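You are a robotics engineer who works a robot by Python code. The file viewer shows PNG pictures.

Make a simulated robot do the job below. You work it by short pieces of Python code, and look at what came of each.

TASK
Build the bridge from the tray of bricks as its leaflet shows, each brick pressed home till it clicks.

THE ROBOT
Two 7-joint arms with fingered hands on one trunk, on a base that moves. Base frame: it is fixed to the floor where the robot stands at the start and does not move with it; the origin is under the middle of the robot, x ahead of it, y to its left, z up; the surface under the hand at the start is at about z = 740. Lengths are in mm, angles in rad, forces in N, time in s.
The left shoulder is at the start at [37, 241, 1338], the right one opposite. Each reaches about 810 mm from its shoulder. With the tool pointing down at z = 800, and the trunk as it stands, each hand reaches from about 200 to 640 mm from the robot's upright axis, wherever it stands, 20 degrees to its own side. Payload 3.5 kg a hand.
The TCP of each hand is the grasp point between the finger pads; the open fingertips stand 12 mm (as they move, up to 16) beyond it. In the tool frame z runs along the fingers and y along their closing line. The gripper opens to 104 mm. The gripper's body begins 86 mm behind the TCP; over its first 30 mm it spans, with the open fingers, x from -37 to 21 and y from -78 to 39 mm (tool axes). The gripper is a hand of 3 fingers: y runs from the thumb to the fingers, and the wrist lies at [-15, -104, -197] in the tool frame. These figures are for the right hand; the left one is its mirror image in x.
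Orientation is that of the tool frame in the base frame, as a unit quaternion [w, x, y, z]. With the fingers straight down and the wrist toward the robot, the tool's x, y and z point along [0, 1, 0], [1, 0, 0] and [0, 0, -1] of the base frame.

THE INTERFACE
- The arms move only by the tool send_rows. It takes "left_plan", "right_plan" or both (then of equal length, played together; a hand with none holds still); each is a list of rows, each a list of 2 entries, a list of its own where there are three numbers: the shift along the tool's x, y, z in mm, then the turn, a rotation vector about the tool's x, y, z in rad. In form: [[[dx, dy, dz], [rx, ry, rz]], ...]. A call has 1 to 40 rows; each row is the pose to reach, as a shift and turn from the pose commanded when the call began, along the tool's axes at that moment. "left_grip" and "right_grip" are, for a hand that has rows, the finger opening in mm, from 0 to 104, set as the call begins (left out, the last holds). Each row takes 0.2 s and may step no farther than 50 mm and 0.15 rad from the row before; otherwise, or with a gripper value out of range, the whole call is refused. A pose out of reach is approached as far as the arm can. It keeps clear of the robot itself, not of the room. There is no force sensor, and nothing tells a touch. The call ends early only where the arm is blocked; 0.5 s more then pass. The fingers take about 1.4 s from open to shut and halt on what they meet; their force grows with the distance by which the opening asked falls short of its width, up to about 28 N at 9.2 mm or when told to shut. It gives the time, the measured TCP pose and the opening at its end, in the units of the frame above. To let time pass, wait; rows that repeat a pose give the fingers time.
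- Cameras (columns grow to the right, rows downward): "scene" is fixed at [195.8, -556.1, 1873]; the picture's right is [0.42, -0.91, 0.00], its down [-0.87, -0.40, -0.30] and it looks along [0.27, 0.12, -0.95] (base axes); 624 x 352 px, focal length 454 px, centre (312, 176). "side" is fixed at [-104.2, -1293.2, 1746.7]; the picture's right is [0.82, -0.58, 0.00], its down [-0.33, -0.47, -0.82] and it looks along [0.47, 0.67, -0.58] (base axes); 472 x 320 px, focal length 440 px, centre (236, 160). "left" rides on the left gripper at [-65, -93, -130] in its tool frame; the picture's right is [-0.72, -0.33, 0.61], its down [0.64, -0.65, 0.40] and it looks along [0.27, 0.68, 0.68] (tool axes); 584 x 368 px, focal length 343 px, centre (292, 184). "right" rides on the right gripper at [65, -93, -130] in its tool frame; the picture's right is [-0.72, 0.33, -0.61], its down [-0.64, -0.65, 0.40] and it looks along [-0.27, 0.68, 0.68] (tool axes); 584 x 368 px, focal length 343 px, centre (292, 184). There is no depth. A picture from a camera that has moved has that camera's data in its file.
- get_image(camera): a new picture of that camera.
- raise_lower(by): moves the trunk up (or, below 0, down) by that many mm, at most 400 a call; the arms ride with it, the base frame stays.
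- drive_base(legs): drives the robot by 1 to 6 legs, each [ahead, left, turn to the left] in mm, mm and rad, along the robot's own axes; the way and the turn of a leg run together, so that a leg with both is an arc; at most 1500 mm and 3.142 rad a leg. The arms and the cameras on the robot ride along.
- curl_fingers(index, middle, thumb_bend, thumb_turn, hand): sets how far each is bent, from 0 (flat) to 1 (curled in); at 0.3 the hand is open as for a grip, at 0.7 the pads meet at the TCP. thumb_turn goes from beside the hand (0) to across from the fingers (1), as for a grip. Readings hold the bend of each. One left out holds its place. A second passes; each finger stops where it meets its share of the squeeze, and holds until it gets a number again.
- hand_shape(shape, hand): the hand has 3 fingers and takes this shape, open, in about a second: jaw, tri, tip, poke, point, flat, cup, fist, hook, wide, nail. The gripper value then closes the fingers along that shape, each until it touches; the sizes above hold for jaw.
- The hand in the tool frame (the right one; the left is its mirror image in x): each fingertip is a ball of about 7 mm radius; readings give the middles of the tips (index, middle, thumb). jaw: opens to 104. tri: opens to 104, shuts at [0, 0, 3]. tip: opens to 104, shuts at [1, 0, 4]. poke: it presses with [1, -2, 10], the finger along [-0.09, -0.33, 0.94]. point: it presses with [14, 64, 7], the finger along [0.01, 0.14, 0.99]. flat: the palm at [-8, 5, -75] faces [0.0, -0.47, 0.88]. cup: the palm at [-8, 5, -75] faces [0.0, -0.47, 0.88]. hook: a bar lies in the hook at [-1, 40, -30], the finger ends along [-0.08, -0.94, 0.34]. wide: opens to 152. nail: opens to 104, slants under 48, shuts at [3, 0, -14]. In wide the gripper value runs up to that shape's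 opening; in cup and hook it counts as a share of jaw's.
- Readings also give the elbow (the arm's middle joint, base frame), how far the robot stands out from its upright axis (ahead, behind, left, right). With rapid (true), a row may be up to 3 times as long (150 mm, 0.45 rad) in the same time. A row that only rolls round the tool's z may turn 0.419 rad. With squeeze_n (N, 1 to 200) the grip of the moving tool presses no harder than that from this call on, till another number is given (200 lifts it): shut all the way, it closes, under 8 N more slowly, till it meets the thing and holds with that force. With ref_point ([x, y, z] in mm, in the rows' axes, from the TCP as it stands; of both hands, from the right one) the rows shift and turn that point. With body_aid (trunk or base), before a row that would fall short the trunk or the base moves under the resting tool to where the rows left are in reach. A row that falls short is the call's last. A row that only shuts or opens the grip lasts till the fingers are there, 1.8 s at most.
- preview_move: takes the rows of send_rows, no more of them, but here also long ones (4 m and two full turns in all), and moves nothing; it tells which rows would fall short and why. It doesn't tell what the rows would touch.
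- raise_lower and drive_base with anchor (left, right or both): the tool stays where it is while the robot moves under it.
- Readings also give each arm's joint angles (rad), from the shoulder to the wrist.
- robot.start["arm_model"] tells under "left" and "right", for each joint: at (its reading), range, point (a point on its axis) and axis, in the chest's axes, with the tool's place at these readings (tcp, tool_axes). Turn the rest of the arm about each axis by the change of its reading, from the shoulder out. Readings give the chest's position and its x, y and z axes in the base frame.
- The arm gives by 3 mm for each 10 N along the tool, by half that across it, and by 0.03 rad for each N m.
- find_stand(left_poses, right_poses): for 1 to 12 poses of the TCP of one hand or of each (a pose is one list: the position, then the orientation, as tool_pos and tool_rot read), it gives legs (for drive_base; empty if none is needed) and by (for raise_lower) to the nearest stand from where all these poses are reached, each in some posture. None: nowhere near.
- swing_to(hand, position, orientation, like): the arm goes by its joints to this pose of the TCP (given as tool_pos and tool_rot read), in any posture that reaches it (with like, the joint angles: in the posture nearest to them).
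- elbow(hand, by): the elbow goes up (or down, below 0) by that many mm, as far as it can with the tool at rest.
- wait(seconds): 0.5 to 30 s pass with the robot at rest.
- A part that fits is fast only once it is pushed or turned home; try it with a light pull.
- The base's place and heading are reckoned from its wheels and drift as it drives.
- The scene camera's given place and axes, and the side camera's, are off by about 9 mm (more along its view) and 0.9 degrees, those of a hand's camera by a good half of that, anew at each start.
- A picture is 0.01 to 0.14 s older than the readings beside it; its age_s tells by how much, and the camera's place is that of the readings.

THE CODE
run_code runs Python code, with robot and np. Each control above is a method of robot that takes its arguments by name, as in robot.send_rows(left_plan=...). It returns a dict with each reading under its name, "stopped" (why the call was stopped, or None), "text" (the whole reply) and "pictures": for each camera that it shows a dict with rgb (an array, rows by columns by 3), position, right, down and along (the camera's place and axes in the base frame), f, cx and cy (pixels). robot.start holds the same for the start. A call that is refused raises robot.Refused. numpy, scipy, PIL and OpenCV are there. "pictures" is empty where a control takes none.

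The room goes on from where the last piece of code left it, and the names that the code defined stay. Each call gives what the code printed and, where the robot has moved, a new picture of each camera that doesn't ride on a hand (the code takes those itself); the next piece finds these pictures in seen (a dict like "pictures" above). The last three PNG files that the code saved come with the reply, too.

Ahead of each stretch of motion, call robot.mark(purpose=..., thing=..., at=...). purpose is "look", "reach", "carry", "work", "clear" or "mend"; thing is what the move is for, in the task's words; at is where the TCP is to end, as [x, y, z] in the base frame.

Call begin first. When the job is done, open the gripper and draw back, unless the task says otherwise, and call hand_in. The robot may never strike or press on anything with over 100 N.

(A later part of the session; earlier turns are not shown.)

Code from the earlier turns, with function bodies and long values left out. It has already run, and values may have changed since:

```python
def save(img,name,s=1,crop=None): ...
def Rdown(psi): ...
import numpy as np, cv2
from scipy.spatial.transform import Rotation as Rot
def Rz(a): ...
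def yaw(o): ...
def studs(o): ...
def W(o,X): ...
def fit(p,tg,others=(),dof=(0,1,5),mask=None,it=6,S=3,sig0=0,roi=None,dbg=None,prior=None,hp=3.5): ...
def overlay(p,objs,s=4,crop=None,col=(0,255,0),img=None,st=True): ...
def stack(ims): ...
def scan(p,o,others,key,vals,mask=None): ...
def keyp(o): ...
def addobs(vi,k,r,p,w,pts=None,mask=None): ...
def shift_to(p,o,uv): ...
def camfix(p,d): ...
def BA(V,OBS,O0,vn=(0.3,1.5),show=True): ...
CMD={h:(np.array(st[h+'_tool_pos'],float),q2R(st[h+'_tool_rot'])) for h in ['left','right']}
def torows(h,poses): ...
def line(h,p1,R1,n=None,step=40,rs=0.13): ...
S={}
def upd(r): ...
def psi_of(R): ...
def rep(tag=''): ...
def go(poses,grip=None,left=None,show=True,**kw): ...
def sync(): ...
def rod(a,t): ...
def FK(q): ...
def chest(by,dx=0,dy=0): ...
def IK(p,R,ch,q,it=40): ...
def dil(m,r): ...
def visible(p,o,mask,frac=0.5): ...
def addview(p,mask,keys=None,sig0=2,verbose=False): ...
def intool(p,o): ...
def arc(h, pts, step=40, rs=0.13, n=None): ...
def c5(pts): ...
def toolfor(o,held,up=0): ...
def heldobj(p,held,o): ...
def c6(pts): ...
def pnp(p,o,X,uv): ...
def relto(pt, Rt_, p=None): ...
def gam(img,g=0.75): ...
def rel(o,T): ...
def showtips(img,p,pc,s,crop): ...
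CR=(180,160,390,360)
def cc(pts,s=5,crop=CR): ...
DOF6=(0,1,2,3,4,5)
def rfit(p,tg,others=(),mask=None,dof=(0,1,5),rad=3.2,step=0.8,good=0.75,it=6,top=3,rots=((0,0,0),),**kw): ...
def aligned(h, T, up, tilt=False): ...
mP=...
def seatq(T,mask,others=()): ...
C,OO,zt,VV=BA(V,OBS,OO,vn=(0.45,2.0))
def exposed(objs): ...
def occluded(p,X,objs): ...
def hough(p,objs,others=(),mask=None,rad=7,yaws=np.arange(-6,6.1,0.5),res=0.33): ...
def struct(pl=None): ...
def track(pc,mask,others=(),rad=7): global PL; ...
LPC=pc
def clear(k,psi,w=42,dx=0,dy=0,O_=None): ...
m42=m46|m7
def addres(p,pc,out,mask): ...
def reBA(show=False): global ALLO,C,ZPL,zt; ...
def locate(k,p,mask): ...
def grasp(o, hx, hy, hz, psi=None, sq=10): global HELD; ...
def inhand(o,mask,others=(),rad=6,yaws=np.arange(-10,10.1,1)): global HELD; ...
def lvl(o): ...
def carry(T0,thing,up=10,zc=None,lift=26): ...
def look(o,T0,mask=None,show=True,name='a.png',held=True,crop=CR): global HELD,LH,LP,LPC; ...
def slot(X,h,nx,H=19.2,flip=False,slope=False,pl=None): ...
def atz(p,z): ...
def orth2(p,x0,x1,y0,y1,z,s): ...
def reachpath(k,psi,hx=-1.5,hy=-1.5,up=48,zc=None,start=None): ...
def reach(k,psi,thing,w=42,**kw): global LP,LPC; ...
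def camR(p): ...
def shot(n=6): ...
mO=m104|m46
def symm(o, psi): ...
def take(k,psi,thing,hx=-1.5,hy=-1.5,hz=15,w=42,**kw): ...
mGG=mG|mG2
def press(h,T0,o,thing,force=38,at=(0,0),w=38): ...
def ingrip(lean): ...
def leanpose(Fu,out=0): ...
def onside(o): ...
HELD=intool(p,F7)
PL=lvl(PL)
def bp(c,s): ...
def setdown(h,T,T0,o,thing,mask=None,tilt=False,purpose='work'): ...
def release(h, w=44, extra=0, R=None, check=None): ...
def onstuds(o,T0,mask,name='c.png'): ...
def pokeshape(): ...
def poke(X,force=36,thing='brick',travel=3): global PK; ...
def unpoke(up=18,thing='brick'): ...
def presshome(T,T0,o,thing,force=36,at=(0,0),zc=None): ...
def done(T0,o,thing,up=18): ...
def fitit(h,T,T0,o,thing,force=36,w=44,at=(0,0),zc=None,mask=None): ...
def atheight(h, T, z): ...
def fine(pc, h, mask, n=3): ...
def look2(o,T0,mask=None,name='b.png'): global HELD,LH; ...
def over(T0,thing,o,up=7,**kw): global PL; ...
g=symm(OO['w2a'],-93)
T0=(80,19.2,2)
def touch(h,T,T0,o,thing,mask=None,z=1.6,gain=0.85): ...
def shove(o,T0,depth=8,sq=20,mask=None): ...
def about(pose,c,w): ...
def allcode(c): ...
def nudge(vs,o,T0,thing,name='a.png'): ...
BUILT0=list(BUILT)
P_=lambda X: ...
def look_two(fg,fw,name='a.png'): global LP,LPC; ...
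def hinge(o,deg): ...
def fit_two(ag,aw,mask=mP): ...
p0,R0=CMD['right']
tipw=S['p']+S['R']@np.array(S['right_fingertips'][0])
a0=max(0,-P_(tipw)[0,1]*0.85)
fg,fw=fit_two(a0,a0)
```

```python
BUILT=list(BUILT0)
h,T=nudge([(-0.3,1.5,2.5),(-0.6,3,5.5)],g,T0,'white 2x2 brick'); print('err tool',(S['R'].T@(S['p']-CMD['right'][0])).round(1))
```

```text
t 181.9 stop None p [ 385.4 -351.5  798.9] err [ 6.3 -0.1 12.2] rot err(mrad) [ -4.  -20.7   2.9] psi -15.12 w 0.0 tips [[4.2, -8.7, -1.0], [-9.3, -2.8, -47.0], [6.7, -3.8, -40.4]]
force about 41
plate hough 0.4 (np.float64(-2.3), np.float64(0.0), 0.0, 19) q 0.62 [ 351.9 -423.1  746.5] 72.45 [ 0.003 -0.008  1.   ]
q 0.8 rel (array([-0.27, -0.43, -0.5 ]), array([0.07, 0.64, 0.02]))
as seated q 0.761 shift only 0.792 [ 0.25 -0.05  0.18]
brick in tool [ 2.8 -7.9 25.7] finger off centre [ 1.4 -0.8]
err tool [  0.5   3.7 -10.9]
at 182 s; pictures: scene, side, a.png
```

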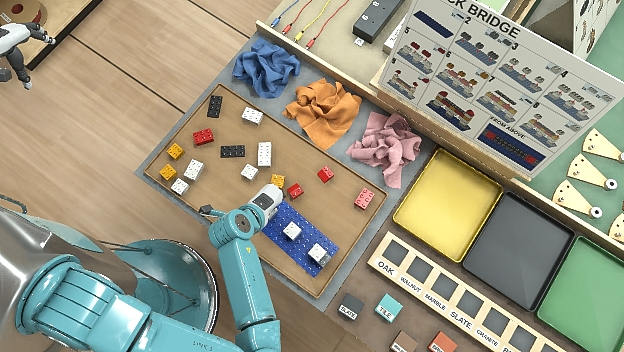

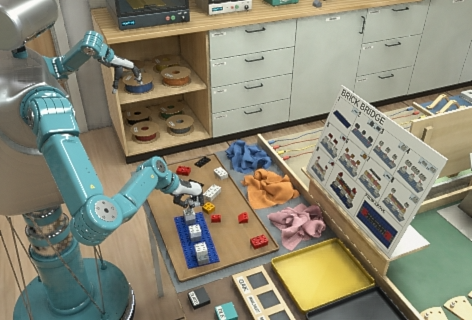

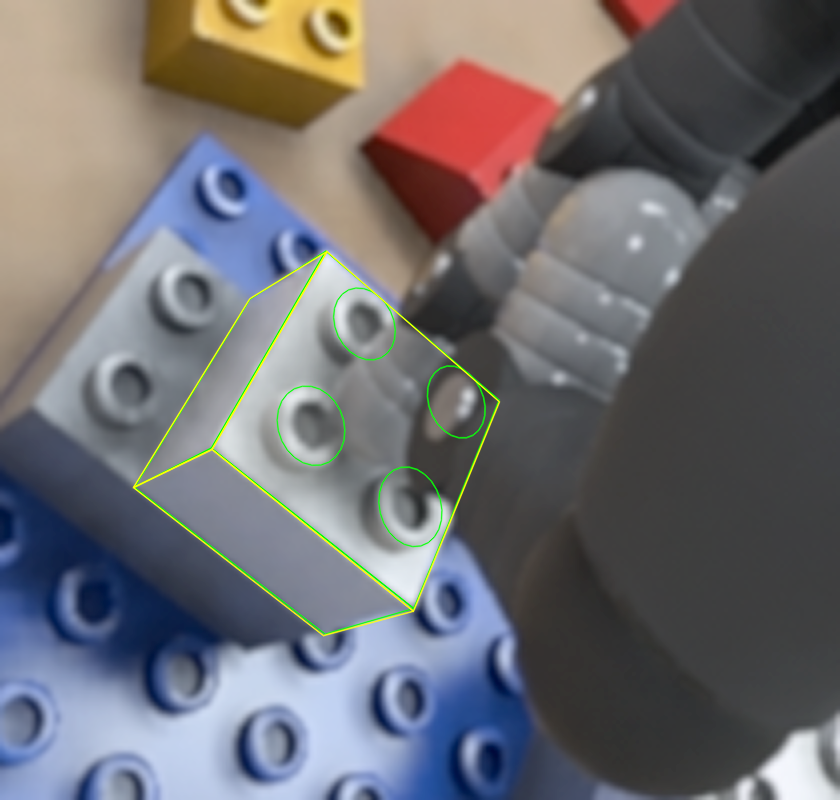

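```python
p0,R0=CMD['right']
robot.mark(purpose='clear',thing='white 2x2 brick',at=(p0+R0@[1.5,-11,-42]).tolist())
go([(p0+R0@np.array(v,float),R0) for v in [(0,-1,-4),(0.5,-3.5,-8),(1,-6.5,-12),(1.5,-9.5,-16),(1.5,-11,-22),(1.5,-11,-42)]])
r=robot.hand_shape(shape='jaw',hand='right'); upd(r)
h,T=look(g,T0,mask=mO,held=False,name='c.png'); seatq(T,mO,struct()[1:])
save(gam(overlay(LPC,struct()[1:]+[T],3,(0,40,400,368),st=False)),'b.png')
```

```text
t 183.5 stop None p [ 368.7 -345.7  829. ] err [-0.2  1.4  0.3] rot err(mrad) [0.2 0.1 2.9] psi -15.11 w 0.0 tips [[1.8, 0.3, 2.8], [-9.3, -2.8, -47.0], [6.7, -3.8, -40.4]]
plate hough 0.39 (np.float64(-5.0), np.float64(3.3), 1.5, 18) q 0.54 [ 349.3 -419.8  748.4] 74.72 [ 0.01  -0.007  1.   ]
q 0.94 rel (array([-0.41, -0.61, -0.78]), array([-0.01,  1.02, -0.67]))
as seated q 0.886 shift only 0.927 [ 0.04 -0.5  -0.61]
at 185 s; pictures: scene, side, c.png, b.png
```

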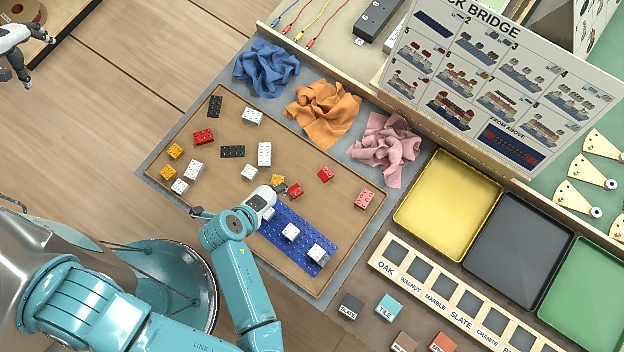

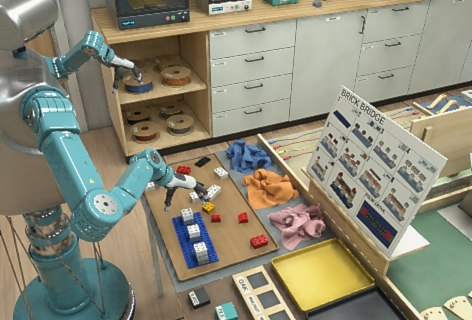

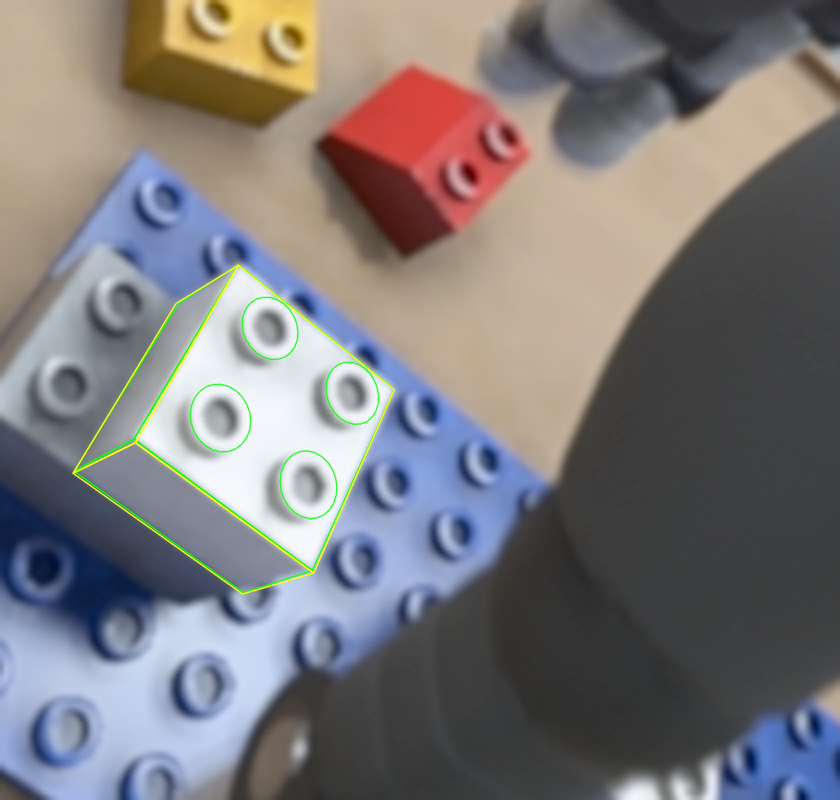

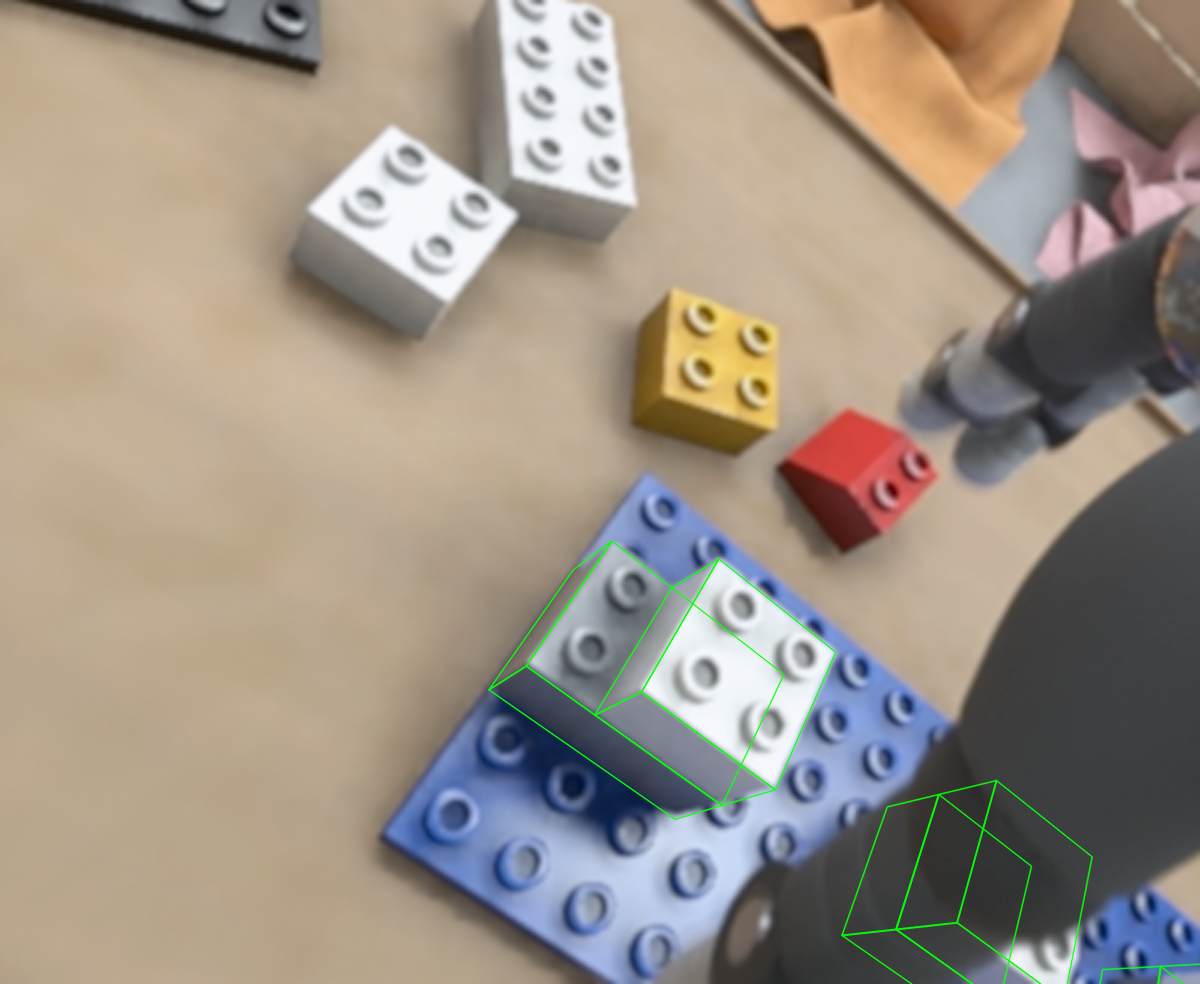

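```python
BUILT.append(T0)
PL=lvl(PL); T=slot(*T0); T['t']=T['t']-[0,0,PL['t'][2]-zt]; PL['t'][2]=zt
psi=yaw(PL)-90; Rg=Rdown(psi); pt=T['t']-Rg@[-2.5,-0.5,15.5]; p1_,R1_=relto(pt,Rg); R1_=Rdown(psi_of(R1_)); p0_,R0_=CMD['right']; dz=p0_[2]-p1_[2]
print(p0_,p1_)
robot.mark(purpose='work',thing='left pier, light pull',at=p1_.tolist())
go([(p0_+(p1_-p0_)*[0.6,0.6,0.15],R1_),(p1_+[0,0,dz*0.6],R1_),(p1_+[0,0,dz*0.3],R1_),(p1_+[0,0,dz*0.06],R1_),(p1_,R1_)],grip=44)
go([CMD['right']],grip=0,squeeze_n=10)
BUILT.pop(); h,T=look(g,T0,mask=mGG,held=False,name='b.png'); z0=(S['p'][2],PL['t'].copy(),h['t'].copy())
go([(p1_+[0,0,2],R1_),(p1_+[0,0,4.5],R1_)])
h,T=look(g,T0,mask=mGG,held=True,name='a.png'); print(S['p'][2]-z0[0],PL['t']-z0[1],h['t']-z0[2]); BUILT.append(T0)
save(gam(overlay(LPC,struct(),3,(0,40,400,368),st=False)),'c.png')
```

```text
[ 368.90949953 -347.0798215   828.68727859] [ 373.73209563 -342.03302515  787.63546389]
 t 186.1 stop None p [ 372.2 -341.3  786.9] err [-1.5  0.7 -0.7] rot err(mrad) [0.  0.  3.5] psi -15.11 w 46.0 tips [[5.7, 27.5, 4.2], [-10.6, 29.0, 4.1], [-0.2, -31.5, 3.6]]
 t 187.5 stop None p [ 372.  -341.4  786.8] err [-1.7  0.6 -0.8] rot err(mrad) [-1.2  1.6  3.5] psi -15.11 w 28.2 tips [[5.7, 18.7, 3.8], [-10.7, 20.1, 4.3], [-0.3, -22.2, 3.5]]
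plate hough 0.4 (np.float64(-2.0), np.float64(0.3), 0.0, 20) q 0.65 [ 347.8 -420.1  747. ] 74.79 [ 0.002 -0.007  1.   ]
q 0.89 rel (array([-0.74, -1.05, -1.09]), array([-0.19,  0.76,  0.33]))
 t 188.3 stop None p [ 372.8 -341.1  791.4] err [-0.9  0.9 -0.7] rot err(mrad) [0.  0.  3.5] psi -15.11 w 27.4 tips [[5.7, 18.7, 3.8], [-10.6, 19.2, 4.0], [-0.3, -22.2, 3.5]]
held hough 0.4 (np.float64(-0.3), np.float64(0.0), -2.0, 2) q 0.86 [-2.27 -2.67 14.59] [ 0.   0.9 -0.1] sd 6.2
plate hough 0.32 (np.float64(1.0), np.float64(-2.6), -0.5, 19) q 0.65 [ 347.8 -420.4  750.5] 74.63 [ 0.02  -0.004  1.   ]
q 0.89 rel (array([0.01, 0.07, 0.21]), array([0.01, 0.24, 0.39]))
5.275437728164775 [-0.02750715 -0.30299744  3.47191101] [-0.74520424  0.16273319  6.20193676]
at 188 s; pictures: scene, side, b.png, a.png, c.png
```

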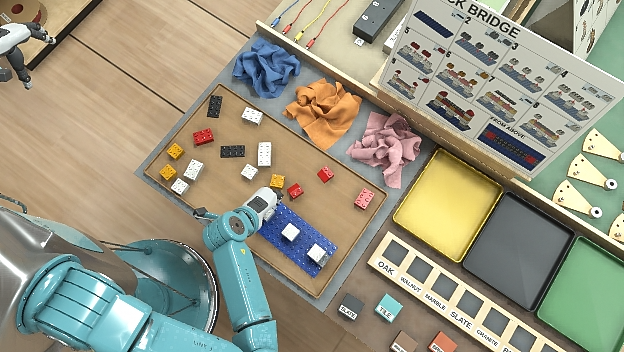

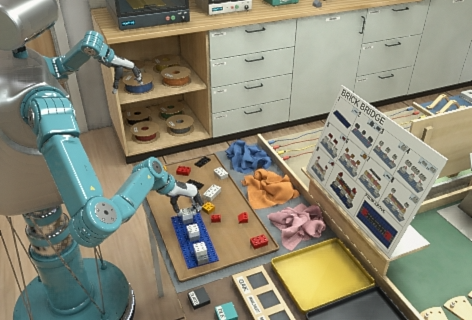

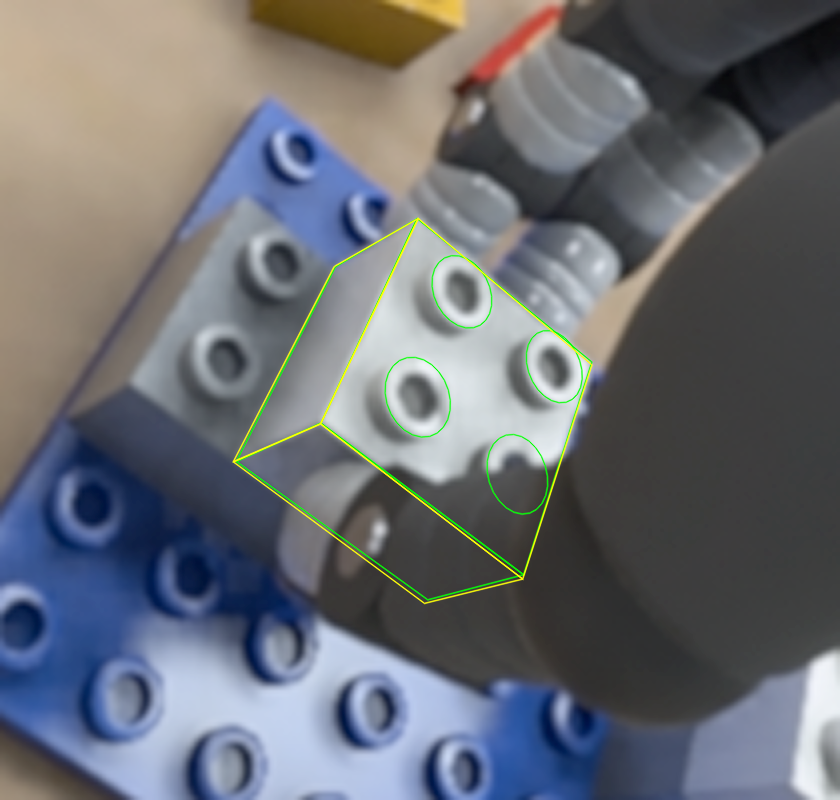

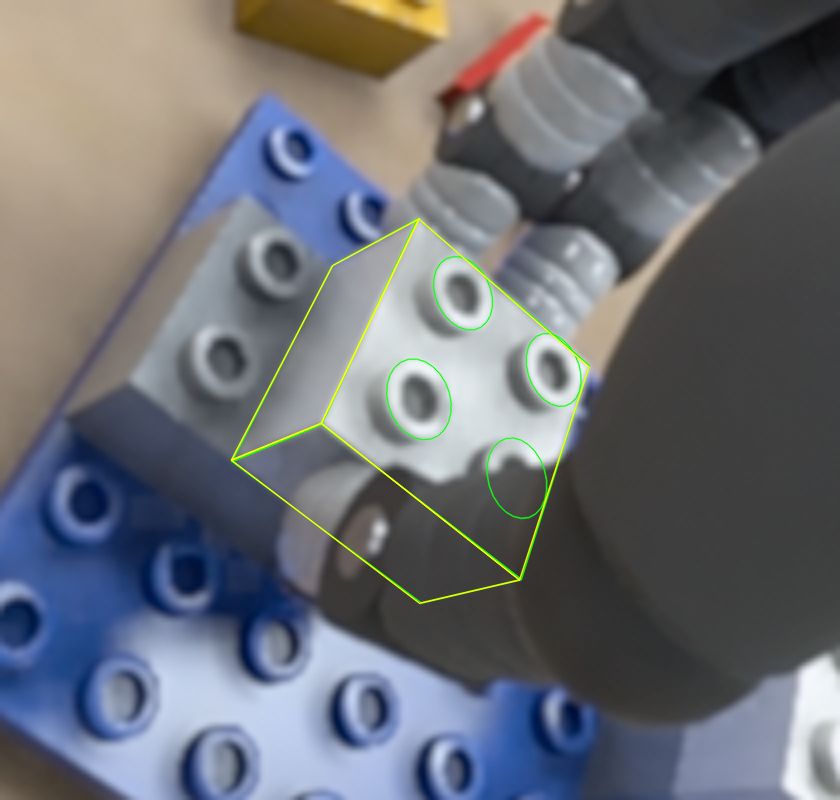

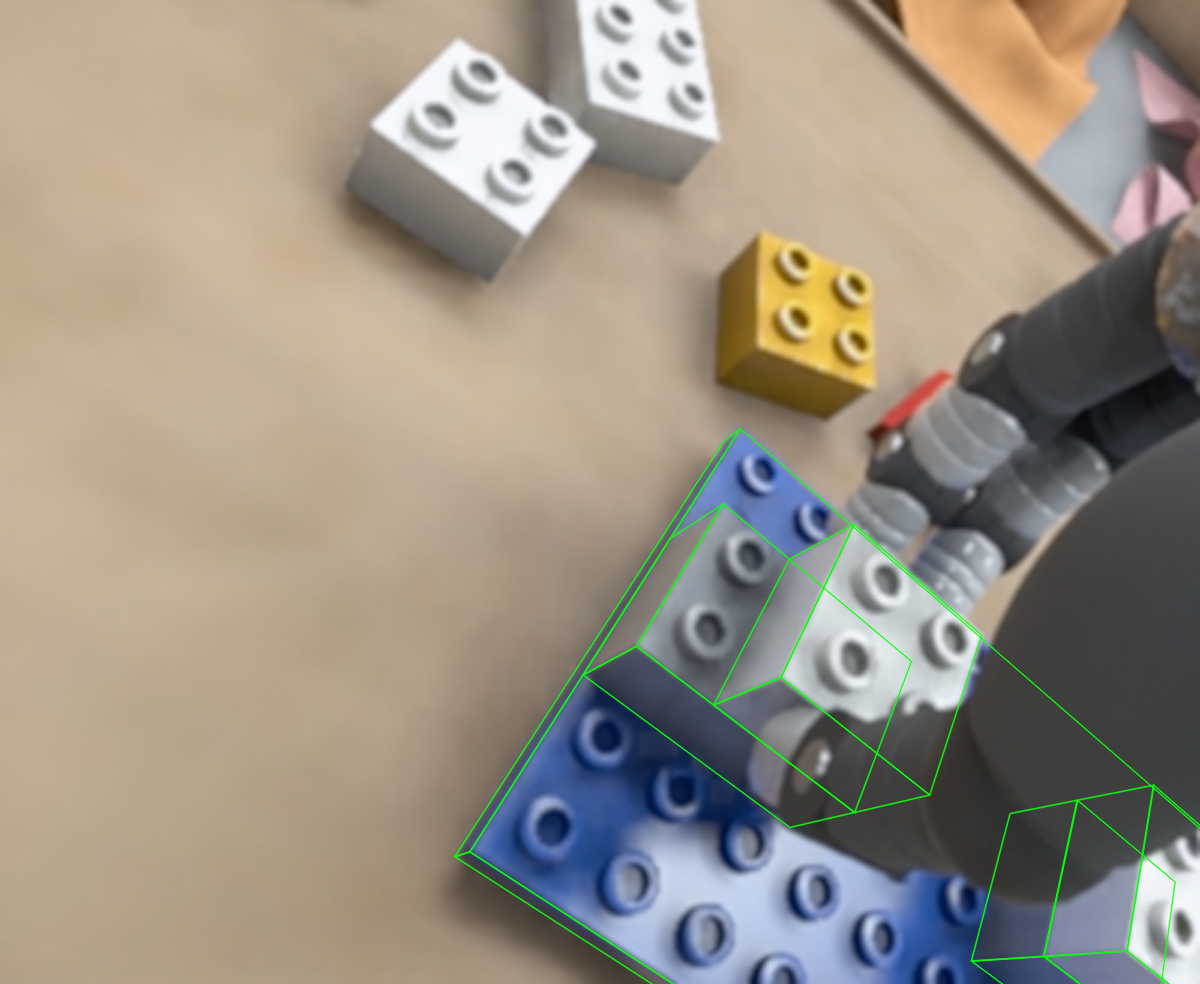

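```python
def reach(k,psi,thing,w=42,pre=(),**kw):
    pre=list(pre)
    path,tgt,Rg=reachpath(k,psi,start=pre[-1] if pre else None,**kw) if not pre else (None,None,None)
    if pre:
        sv=CMD['right']; CMD['right']=pre[-1]
        try: path,tgt,Rg=reachpath(k,psi,**kw)
        finally: CMD['right']=sv
    path=pre+path
    pv=robot.preview_move(right_plan=torows('right',path+[(atz(tgt,zt+14),Rg)]))['text']
    if not pv.startswith('every row'): print(pv); raise Exception('reach')
    robot.mark(purpose='reach',thing=thing,at=atz(tgt,zt+16).tolist())
    go(path,grip=w)
    for i in range(3):
        p=shot(3); o=locate(k,p,m42); 
        if i and np.linalg.norm(o['t']-last['t'])<0.3: break
        last=o
    global LP,LPC; LP=p; LPC=camfix(p,C['right'])
    return o
def letgo(top):
    # rows that open on the spot and rise till the fingertips clear 'top'
    p0_,R0_=CMD['right']; up=-R0_[:,2]; dz=(top+17-p0_[2])/up[2]
    return [(p0_+up*0.5,R0_),(p0_+up*1.5,R0_),(p0_+up*dz*0.45,R0_),(p0_+up*dz,R0_)]
print(clear('w4',-68,42), OO['w4']['t'], yaw(OO['w4']))
robot.mark(purpose='clear',thing='left pier',at=p1_.tolist())
go([(p1_+[0,0,1.5],R1_),(p1_+[0,0,0.3],R1_)])
PL=lvl(PL); PL['t'][2]=zt
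OO['w4']=symm(OO['w4'],-68)
g=reach('w4',-68,'white 2x4 brick',w=42,pre=letgo(zt+6.4+38.4+4.2),hx=-2,hy=-1)
save(gam(overlay(LPC,[g],2)),'b.png'); print(g['t']-OO['w4']['t'])
```

```text
{} [ 515.60071432 -274.63229118  747.69086009] 21.80900723848678
 t 188.9 stop None p [ 371.9 -341.6  787.7] err [-1.8  0.4 -0.2] rot err(mrad) [0.  0.  3.5] psi -15.11 w 27.4 tips [[5.7, 18.7, 3.8], [-10.6, 19.2, 4.0], [-0.3, -22.2, 3.5]]
 t 192.7 stop None p [ 516.2 -273.   796.3] err [-1.6  1.8  0.6] rot err(mrad) [-5.9 -1.1  2.6] psi -67.85 w 39.7 tips [[5.6, 28.8, 4.1], [-10.6, 28.4, 4.3], [0.3, -28.7, 3.3]]
w4 hough 0.52 (np.float64(-2.3), np.float64(2.0), 2.0, 5) q 0.9 [ 513.4 -272.1  748.8] 23.5
w4 hough 0.53 (np.float64(-2.3), np.float64(2.0), 2.0, 5) q 0.9 [ 513.3 -272.   748.9] 23.6
[-2.2518054   2.61242217  1.22618947]
at 193 s; pictures: scene, side, b.png
```

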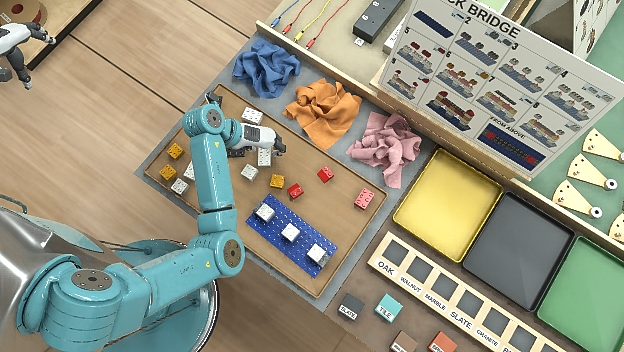

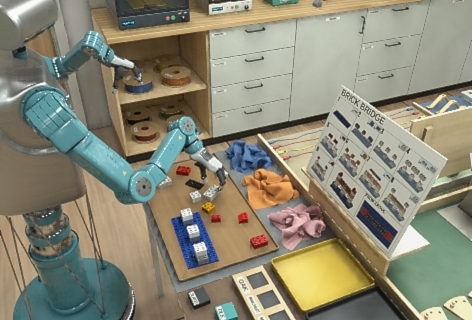

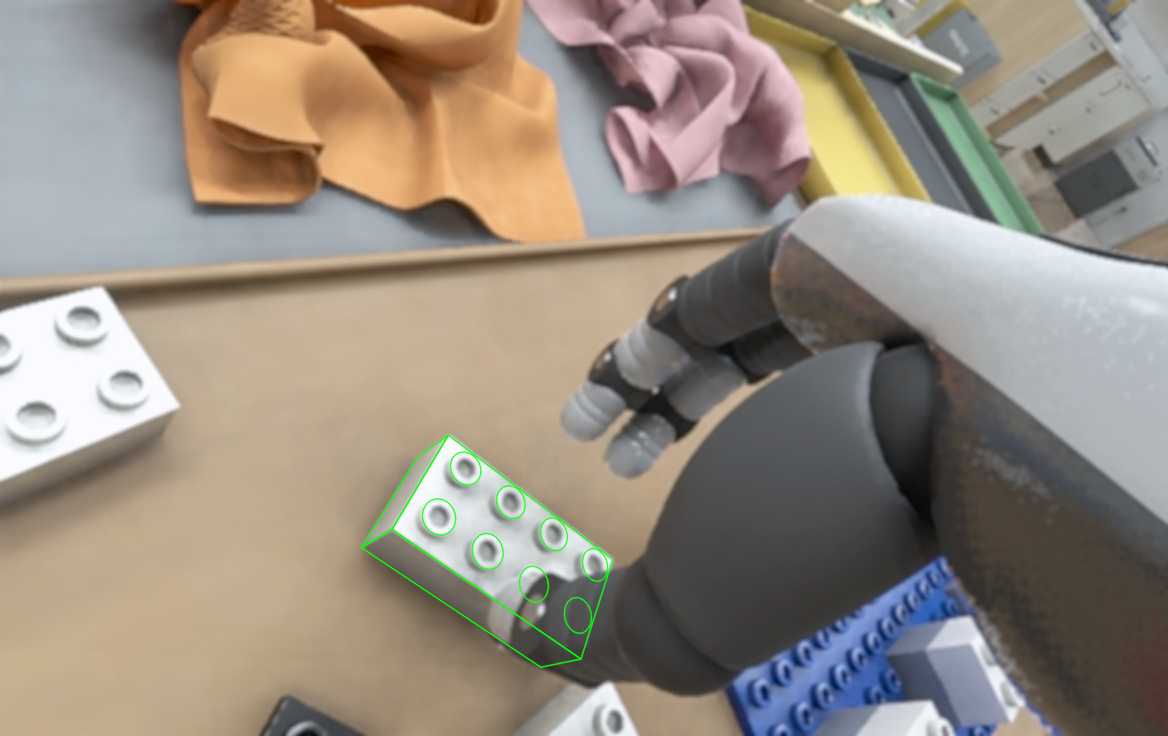

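```python
grasp(g,-2,-1,15.5,sq=12)
p,pc,h=inhand(g,mGG); zg=S['p'][2]-zt; print('hand over tray',zg)
assert 11<S['right_grip_width']<31 and abs(HELD[0][2]-16)<3
OO.pop('w4')
T0=(0,38.4,4)
h,T=over(T0,'white 2x4 brick',g,up=7.5)
```

```text
t 193.7 stop None p [ 517.9 -269.5  763.9] err [-0.1  2.9  0.6] rot err(mrad) [-4.7  3.1 -0.1] psi -66.8 w 39.7 tips [[5.6, 28.8, 4.1], [-10.6, 28.4, 4.3], [0.3, -28.7, 3.3]]
 t 195.0 stop None p [ 516.6 -270.9  762.5] err [-1.4  1.5 -0.8] rot err(mrad) [-4.3  1.2 -0.1] psi -66.8 w 27.6 tips [[5.7, 20.1, 3.9], [-10.3, 20.5, 4.4], [0.2, -20.9, 3.0]]
held hough 0.39 (np.float64(-0.7), np.float64(-3.0), -1.0, 5) q 0.9 [-3.87 -0.5  15.9 ] [-0.6 -0.1  0.7] sd 1.8
hand over tray 15.497750502906456
 t 197.3 stop None p [ 349.7 -415.7  815.5] err [ 0.4  1.1 -0.4] rot err(mrad) [3.2 2.4 4.3] psi -14.38 w 27.5 tips [[5.7, 20.1, 3.9], [-12.1, 19.8, 3.8], [0.3, -22.0, 2.8]]
held hough 0.43 (np.float64(-0.7), np.float64(-0.3), -1.0, 4) q 0.9 [-3.99 -0.79 15.97] [-0.8  0.4  0.6] sd 4.5
plate hough 0.46 (np.float64(0.0), np.float64(-0.7), 0.0, 41) q 0.7 [ 348.  -421.1  748. ] 74.79 [ 0.004 -0.008  1.   ]
q 0.91 rel (array([ 0.83, -0.73,  7.92]), array([-0.29, -0.23,  0.28]))
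  fine (array([ 0.92, -0.39,  8.22]), array([-0.02, -0.14,  0.17])) in hand [-3.86 -1.13 15.66]
at 197 s; pictures: scene, side, b.png
```

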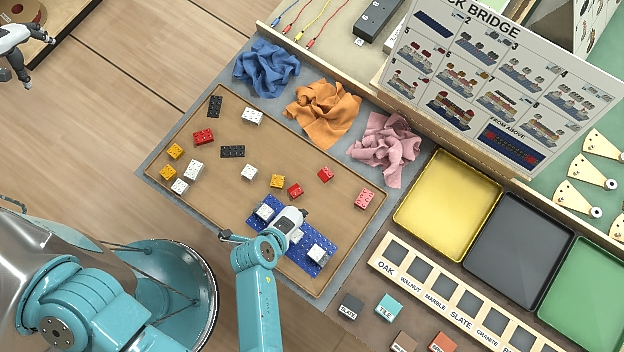

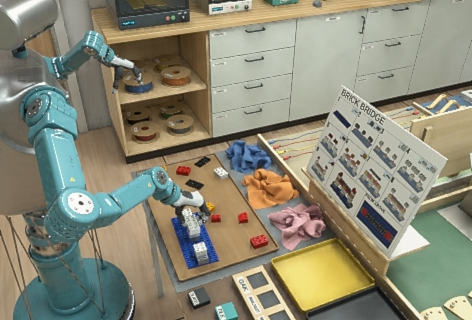

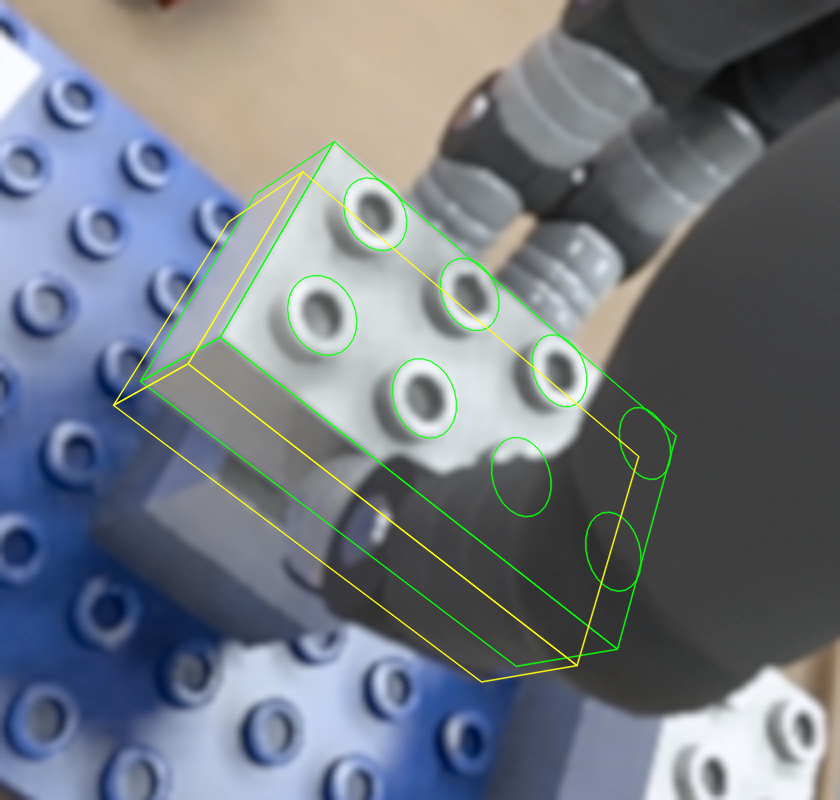

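```python
import io,contextlib
def meas(o,T0,mask=None,n=4,frames=10,show=True,name='b.png',quiet=False):
    # mean pose of the held brick and of the plate over several pictures
    global PL,HELD,LP,LPC,LH
    mask=mGG if mask is None else mask; hs=[];pls=[];rs=[]
    for i in range(n):
        p=shot(frames); pc=camfix(p,C['right'])
        with contextlib.redirect_stdout(io.StringIO()):
            if i==0:
                hh=heldobj(p,HELD,o); ob,sc,d=hough(pc,[hh],[],mask,rad=5,yaws=np.arange(-6,6.1,1)); h=rfit(pc,ob,struct(),mask=mask,dof=DOF6,it=6,rad=1.6,good=0.68)['o']
            else: h=heldobj(p,HELD,o)
            if i==0: rp=track(pc,mask,[h])
            rp=fit(pc,struct(),[h],mask=mask,dof=DOF6,it=5,prior=[3,3,1.5,0.12,0.12,1]); PL=rp['o']
            r=fit(pc,h,struct(),mask=mask,dof=DOF6,it=6); h=fine(pc,r['o'],mask); HELD=intool(p,h)
        T=slot(*T0); rs.append(np.r_[rel(h,T)[0],rel(h,T)[1]]); hs.append(h); pls.append(PL)
        if not quiet: print(round(r['q'],2),round(rp['q'],2),rs[-1],HELD[0].round(2),PL['t'].round(2),PL['R'][2,:2].round(4),round(p['sd'],1))
    mean=lambda L: dict(L[-1],t=np.mean([x['t'] for x in L],0),R=Rot.from_matrix([x['R'] for x in L]).mean().as_matrix())
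    h=mean(hs); PL=mean(pls); T=slot(*T0); HELD=intool(p,h); LP,LPC,LH=p,pc,h
    print('mean',rel(h,T),'sd',np.std(rs,0).round(2),'hand z',S['p'][2].round(2),'in hand',HELD[0].round(2),'err tool',(S['R'].T@(S['p']-CMD['right'][0])).round(1))
    if show:
        img=overlay(pc,[h],4,CR); img=overlay(pc,[T],4,CR,col=(255,255,0),img=img,st=False); save(gam(img),name)
    return h,T
import time; t0=time.time()
h,T=meas(g,T0,n=5); print(time.time()-t0, S['p'][2]-zg-(zt+6.4+38.4))
```

```text
0.91 0.7 [ 0.91 -0.4   8.21 -0.03 -0.15  0.17] [-3.87 -1.11 15.69] [ 347.96 -421.12  747.98] [ 0.004 -0.008] 3.5
0.91 0.7 [ 0.92 -0.39  8.23 -0.02 -0.14  0.17] [-3.86 -1.13 15.68] [ 347.95 -421.12  747.98] [ 0.004  -0.0081] 3.1
0.91 0.7 [ 0.92 -0.37  8.25 -0.03 -0.15  0.17] [-3.85 -1.14 15.66] [ 347.96 -421.12  747.98] [ 0.0039 -0.0079] 3.4
0.91 0.7 [ 0.93 -0.39  8.23 -0.02 -0.14  0.17] [-3.85 -1.13 15.66] [ 347.96 -421.12  747.99] [ 0.0042 -0.0082] 7.1
0.91 0.7 [ 0.91 -0.4   8.22 -0.04 -0.15  0.17] [-3.87 -1.12 15.69] [ 347.96 -421.12  747.98] [ 0.0039 -0.008 ] 3.5
mean (array([ 0.92, -0.39,  8.23]), array([-0.03, -0.15,  0.17])) sd [0.01 0.01 0.01 0.01 0.   0.  ] hand z 816.69 in hand [-3.86 -1.13 15.67] err tool [ 0.   0.9 -0.8]
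143.2555446624756 8.702262264872047
at 197 s; pictures: b.png
```

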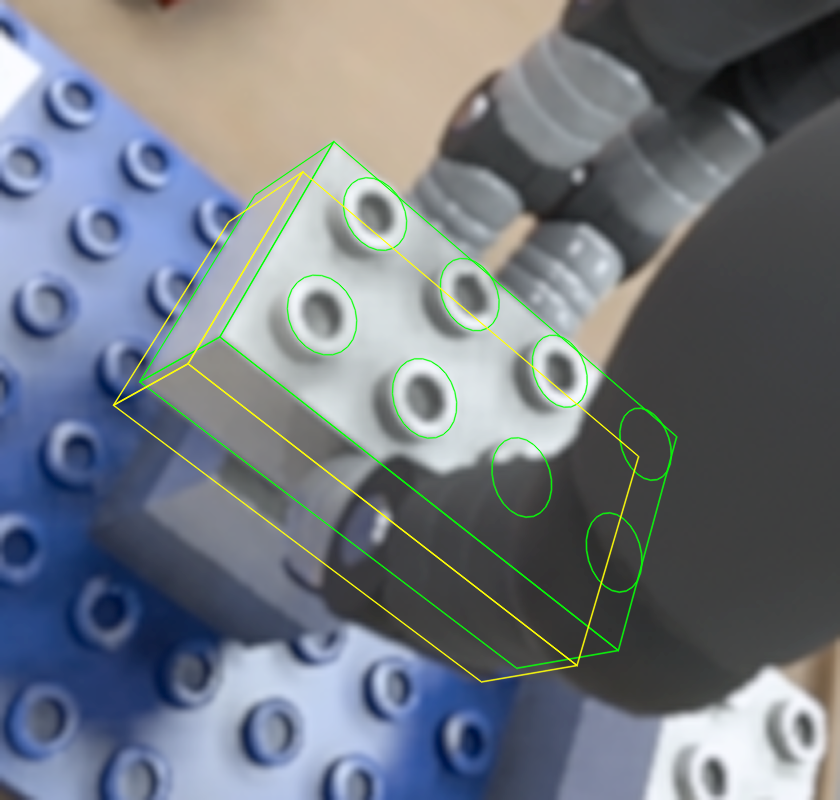

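```python
def lower(off,hs,hnow,dyaw=0):
    # off: present offset (X,Y) in the plate's axes; hs: heights over the seat to pass
    p0,R0=CMD['right']; Rp=Rz(yaw(PL)); R1=Rz(dyaw)@R0
    return [(p0-Rp@np.r_[off,0]+[0,0,z-hnow],R1) for z in hs]
robot.mark(purpose='work',thing='white 2x4 brick',at=(S['p']-[0,0,8.7]).tolist())
go(lower([1.25,0.1],[7,5.2,3.8,2.5],8.7))
h,T=meas(g,T0,n=1,frames=6); hk=S['p'][2]-zg-(zt+6.4+38.4); print('kin height',hk,rel(atheight(h,T,hk),T)[0])
```

```text
t 198.4 stop None p [ 350.4 -416.9  810.9] err [1.4 1.1 1.2] rot err(mrad) [-2.4  3.2  1.5] psi -14.54 w 27.5 tips [[6.6, 20.3, 3.0], [-11.7, 19.5, 2.4], [0.3, -22.0, 2.8]]
0.9 0.71 [-0.96  0.68  3.6  -0.32  0.4  -0.17] [-4.06 -1.22 15.21] [ 347.43 -419.99  747.61] [ 0.0046 -0.0075] 5.2
mean (array([-0.96,  0.68,  3.6 ]), array([-0.32,  0.4 , -0.17])) sd [0. 0. 0. 0. 0. 0.] hand z 811.2 in hand [-4.06 -1.22 15.21] err tool [ 0.6 -0.9 -1.5]
kin height 3.210807678542892 [-1.17  0.4   3.21]
at 198 s; pictures: scene, side, b.png
```

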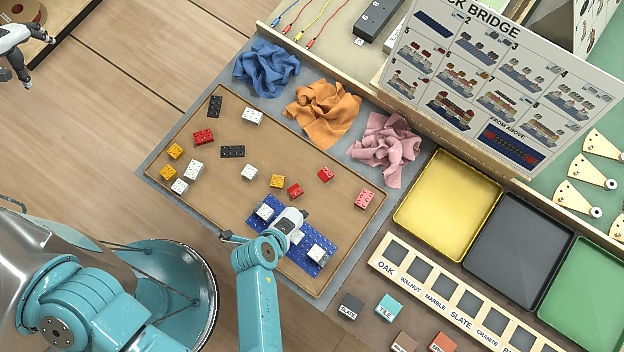

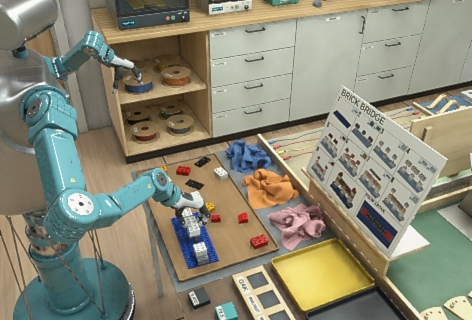

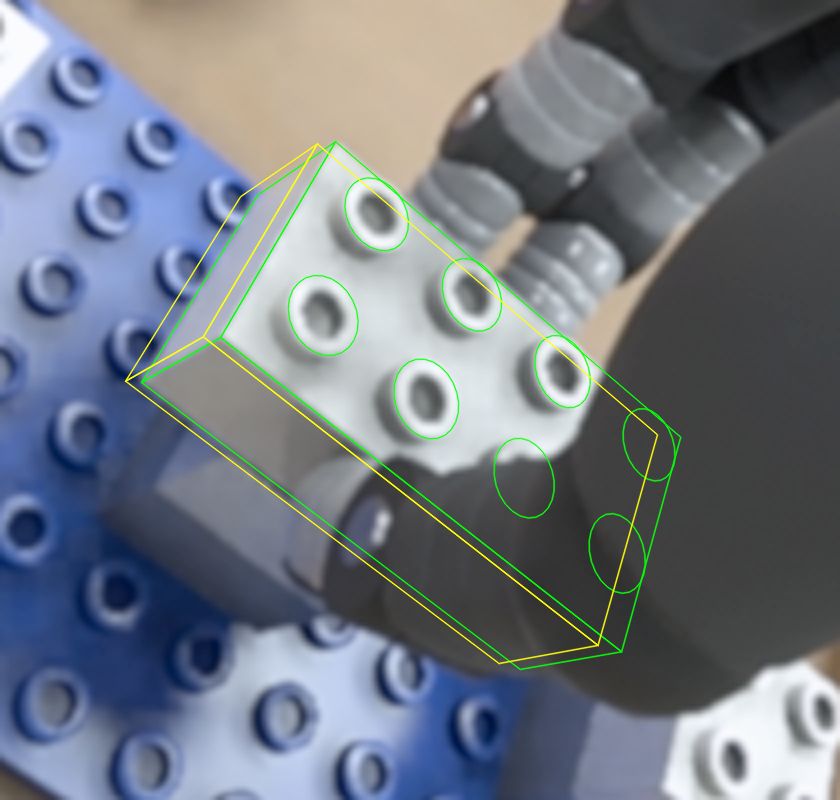

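```python
def slide(vs,o,T0,name='b.png'):
    # steps of the held brick in the plate's axes
    p0,R0=CMD['right']; Rp=Rz(yaw(PL)); pl0=PL['t'].copy(); s0=S['p'].copy(); r0=rel(LH,slot(*T0))[0]
    go([(p0+Rp@np.array(v,float),R0) for v in vs])
    h,T=meas(o,T0,n=1,frames=6,quiet=True,name=name)
    print('hand step',(Rp.T@(S['p']-s0)).round(2),'plate step',(Rp.T@(PL['t']-pl0)).round(2),'brick on plate',rel(h,T)[0]-r0,'at 3.8:',rel(atheight(h,T,3.8),T)[0])
    return h,T
h,T=slide([(0.7,-0.7,0),(1.3,-1.3,0)],g,T0)
```

```text
t 199.0 stop None p [ 350.6 -417.3  809.9] err [-0.  -0.2  0.2] rot err(mrad) [-2.4  3.2  1.5] psi -14.54 w 27.4 tips [[6.6, 20.3, 3.0], [-11.7, 19.5, 2.4], [0.3, -22.0, 2.8]]
mean (array([-0.05, -0.39,  3.07]), array([ 0.02,  0.62, -0.16])) sd [0. 0. 0. 0. 0. 0.] hand z 810.51 in hand [-4.   -1.35 15.28] err tool [-0.4 -1.3 -0.8]
hand step [ 0.28 -0.9  -0.69] plate step [-0.57  0.38 -0.24] brick on plate [ 0.91 -1.07 -0.53] at 3.8: [0.35 0.13 3.8 ]
at 199 s; pictures: scene, side, b.png
```

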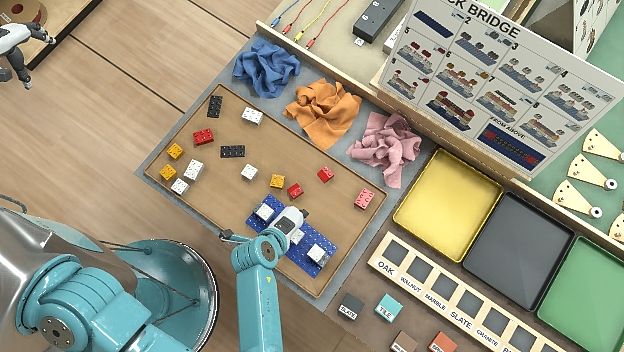

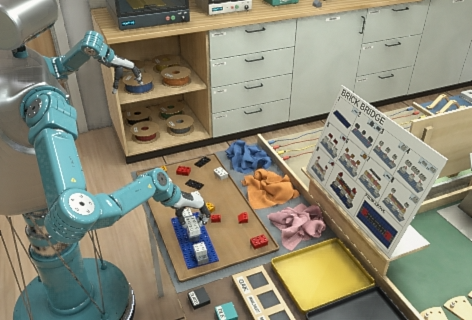

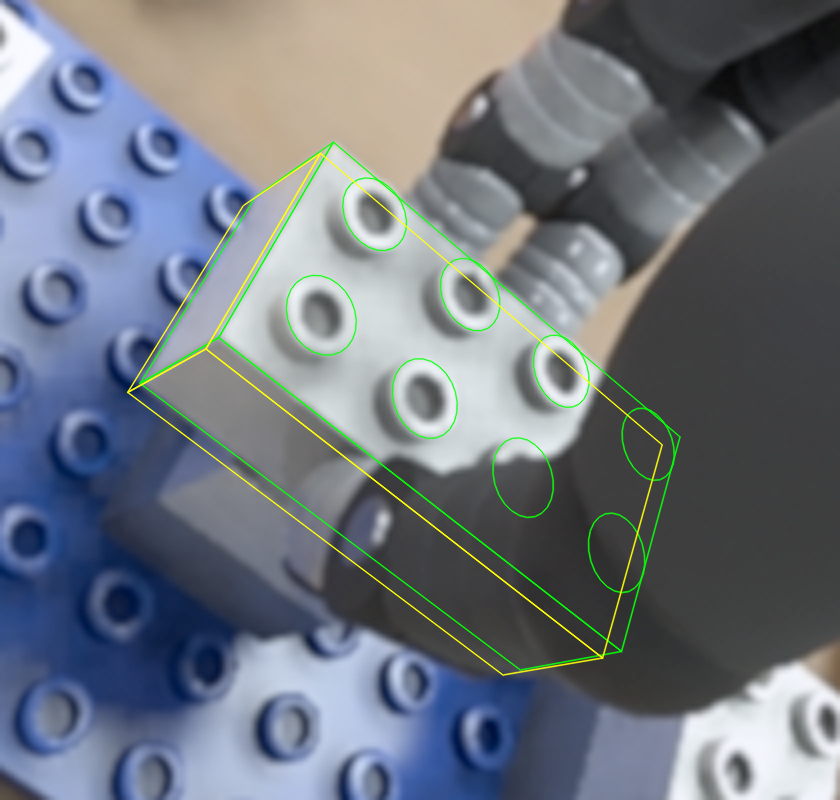

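```python
h,T=slide([(0,0.3,-2),(0,0.6,-4),(0,0.9,-5.5)],g,T0)
```

```text
t 199.9 stop None p [ 350.3 -414.7  808.3] err [0.5 2.2 4.1] rot err(mrad) [-7.2 -0.5  4.3] psi -14.38 w 27.5 tips [[5.1, 19.4, 3.7], [-10.9, 19.9, 2.7], [-0.5, -20.6, 3.2]]
mean (array([-0.14, -0.57,  1.61]), array([-0.74,  5.52, -0.21])) sd [0. 0. 0. 0. 0. 0.] hand z 808.62 in hand [-5.1  -1.01 14.28] err tool [ 1.  -1.5 -4.4]
hand step [ 1.43  1.17 -1.89] plate step [0.39 0.93 0.59] brick on plate [-0.09 -0.18 -1.46] at 3.8: [1.09 1.05 3.8 ]
at 200 s; pictures: scene, side, b.png
```

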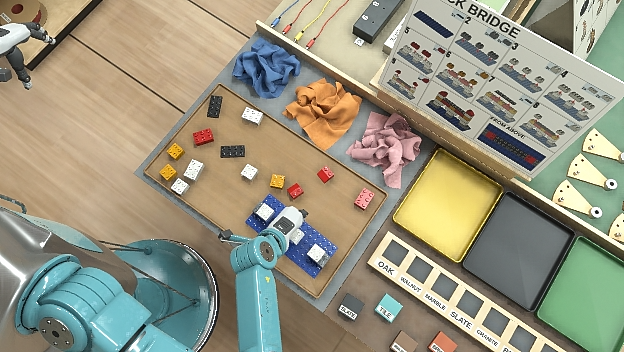

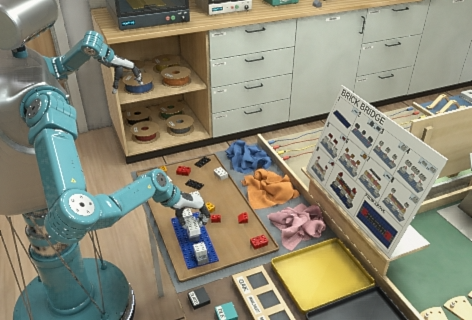

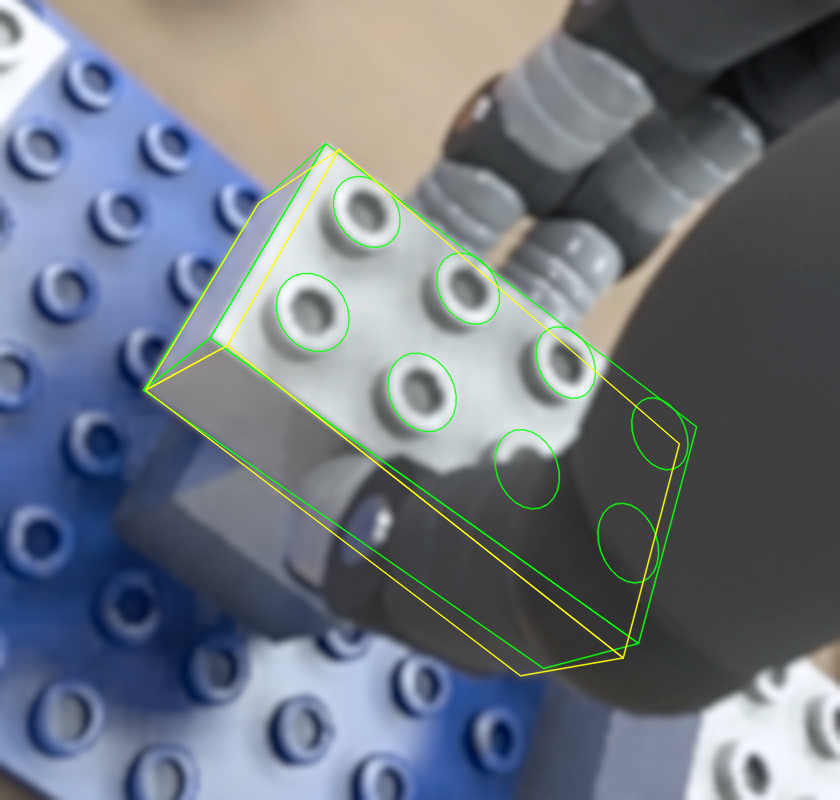

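```python
def slide(vs,o,T0,name='b.png',**kw):
    p0,R0=CMD['right']; Rp=Rz(yaw(PL)); pl0=PL['t'].copy(); s0=S['p'].copy(); r0=rel(LH,slot(*T0))[0]
    go([(p0+Rp@np.array(v,float),R0) for v in vs],**kw)
    h,T=meas(o,T0,n=1,frames=6,quiet=True,name=name)
    print('hand step',(Rp.T@(S['p']-s0)).round(2),'plate step',(Rp.T@(PL['t']-pl0)).round(2),'brick on plate',rel(h,T)[0]-r0,'at 3.5:',rel(atheight(h,T,3.5),T)[0],'at 0:',rel(atheight(h,T,0),T)[0])
    return h,T
h,T=slide([(0,0,-1),(-0.3,0,-3),(-0.6,0,-5.5)],g,T0,squeeze_n=22)
```

```text
t 201.0 stop None p [ 350.9 -417.4  806.2] err [1.3 0.  7.5] rot err(mrad) [-5.1 -6.5  1.5] psi -14.54 w 26.3 tips [[5.8, 19.5, 3.1], [-10.2, 19.8, 4.2], [-0.5, -20.6, 3.2]]
mean (array([-0.02, -0.34,  0.34]), array([0.14, 2.69, 0.  ])) sd [0. 0. 0. 0. 0. 0.] hand z 806.1 in hand [-4.48 -1.61 13.29] err tool [ 0.7  0.3 -7.4]
hand step [-0.83 -1.79 -2.51] plate step [-0.38 -1.44 -0.28] brick on plate [ 0.12  0.23 -1.27] at 3.5: [1.78 2.01 3.5 ] at 0: [-0.21 -0.59  0.  ]
at 201 s; pictures: scene, side, b.png
```

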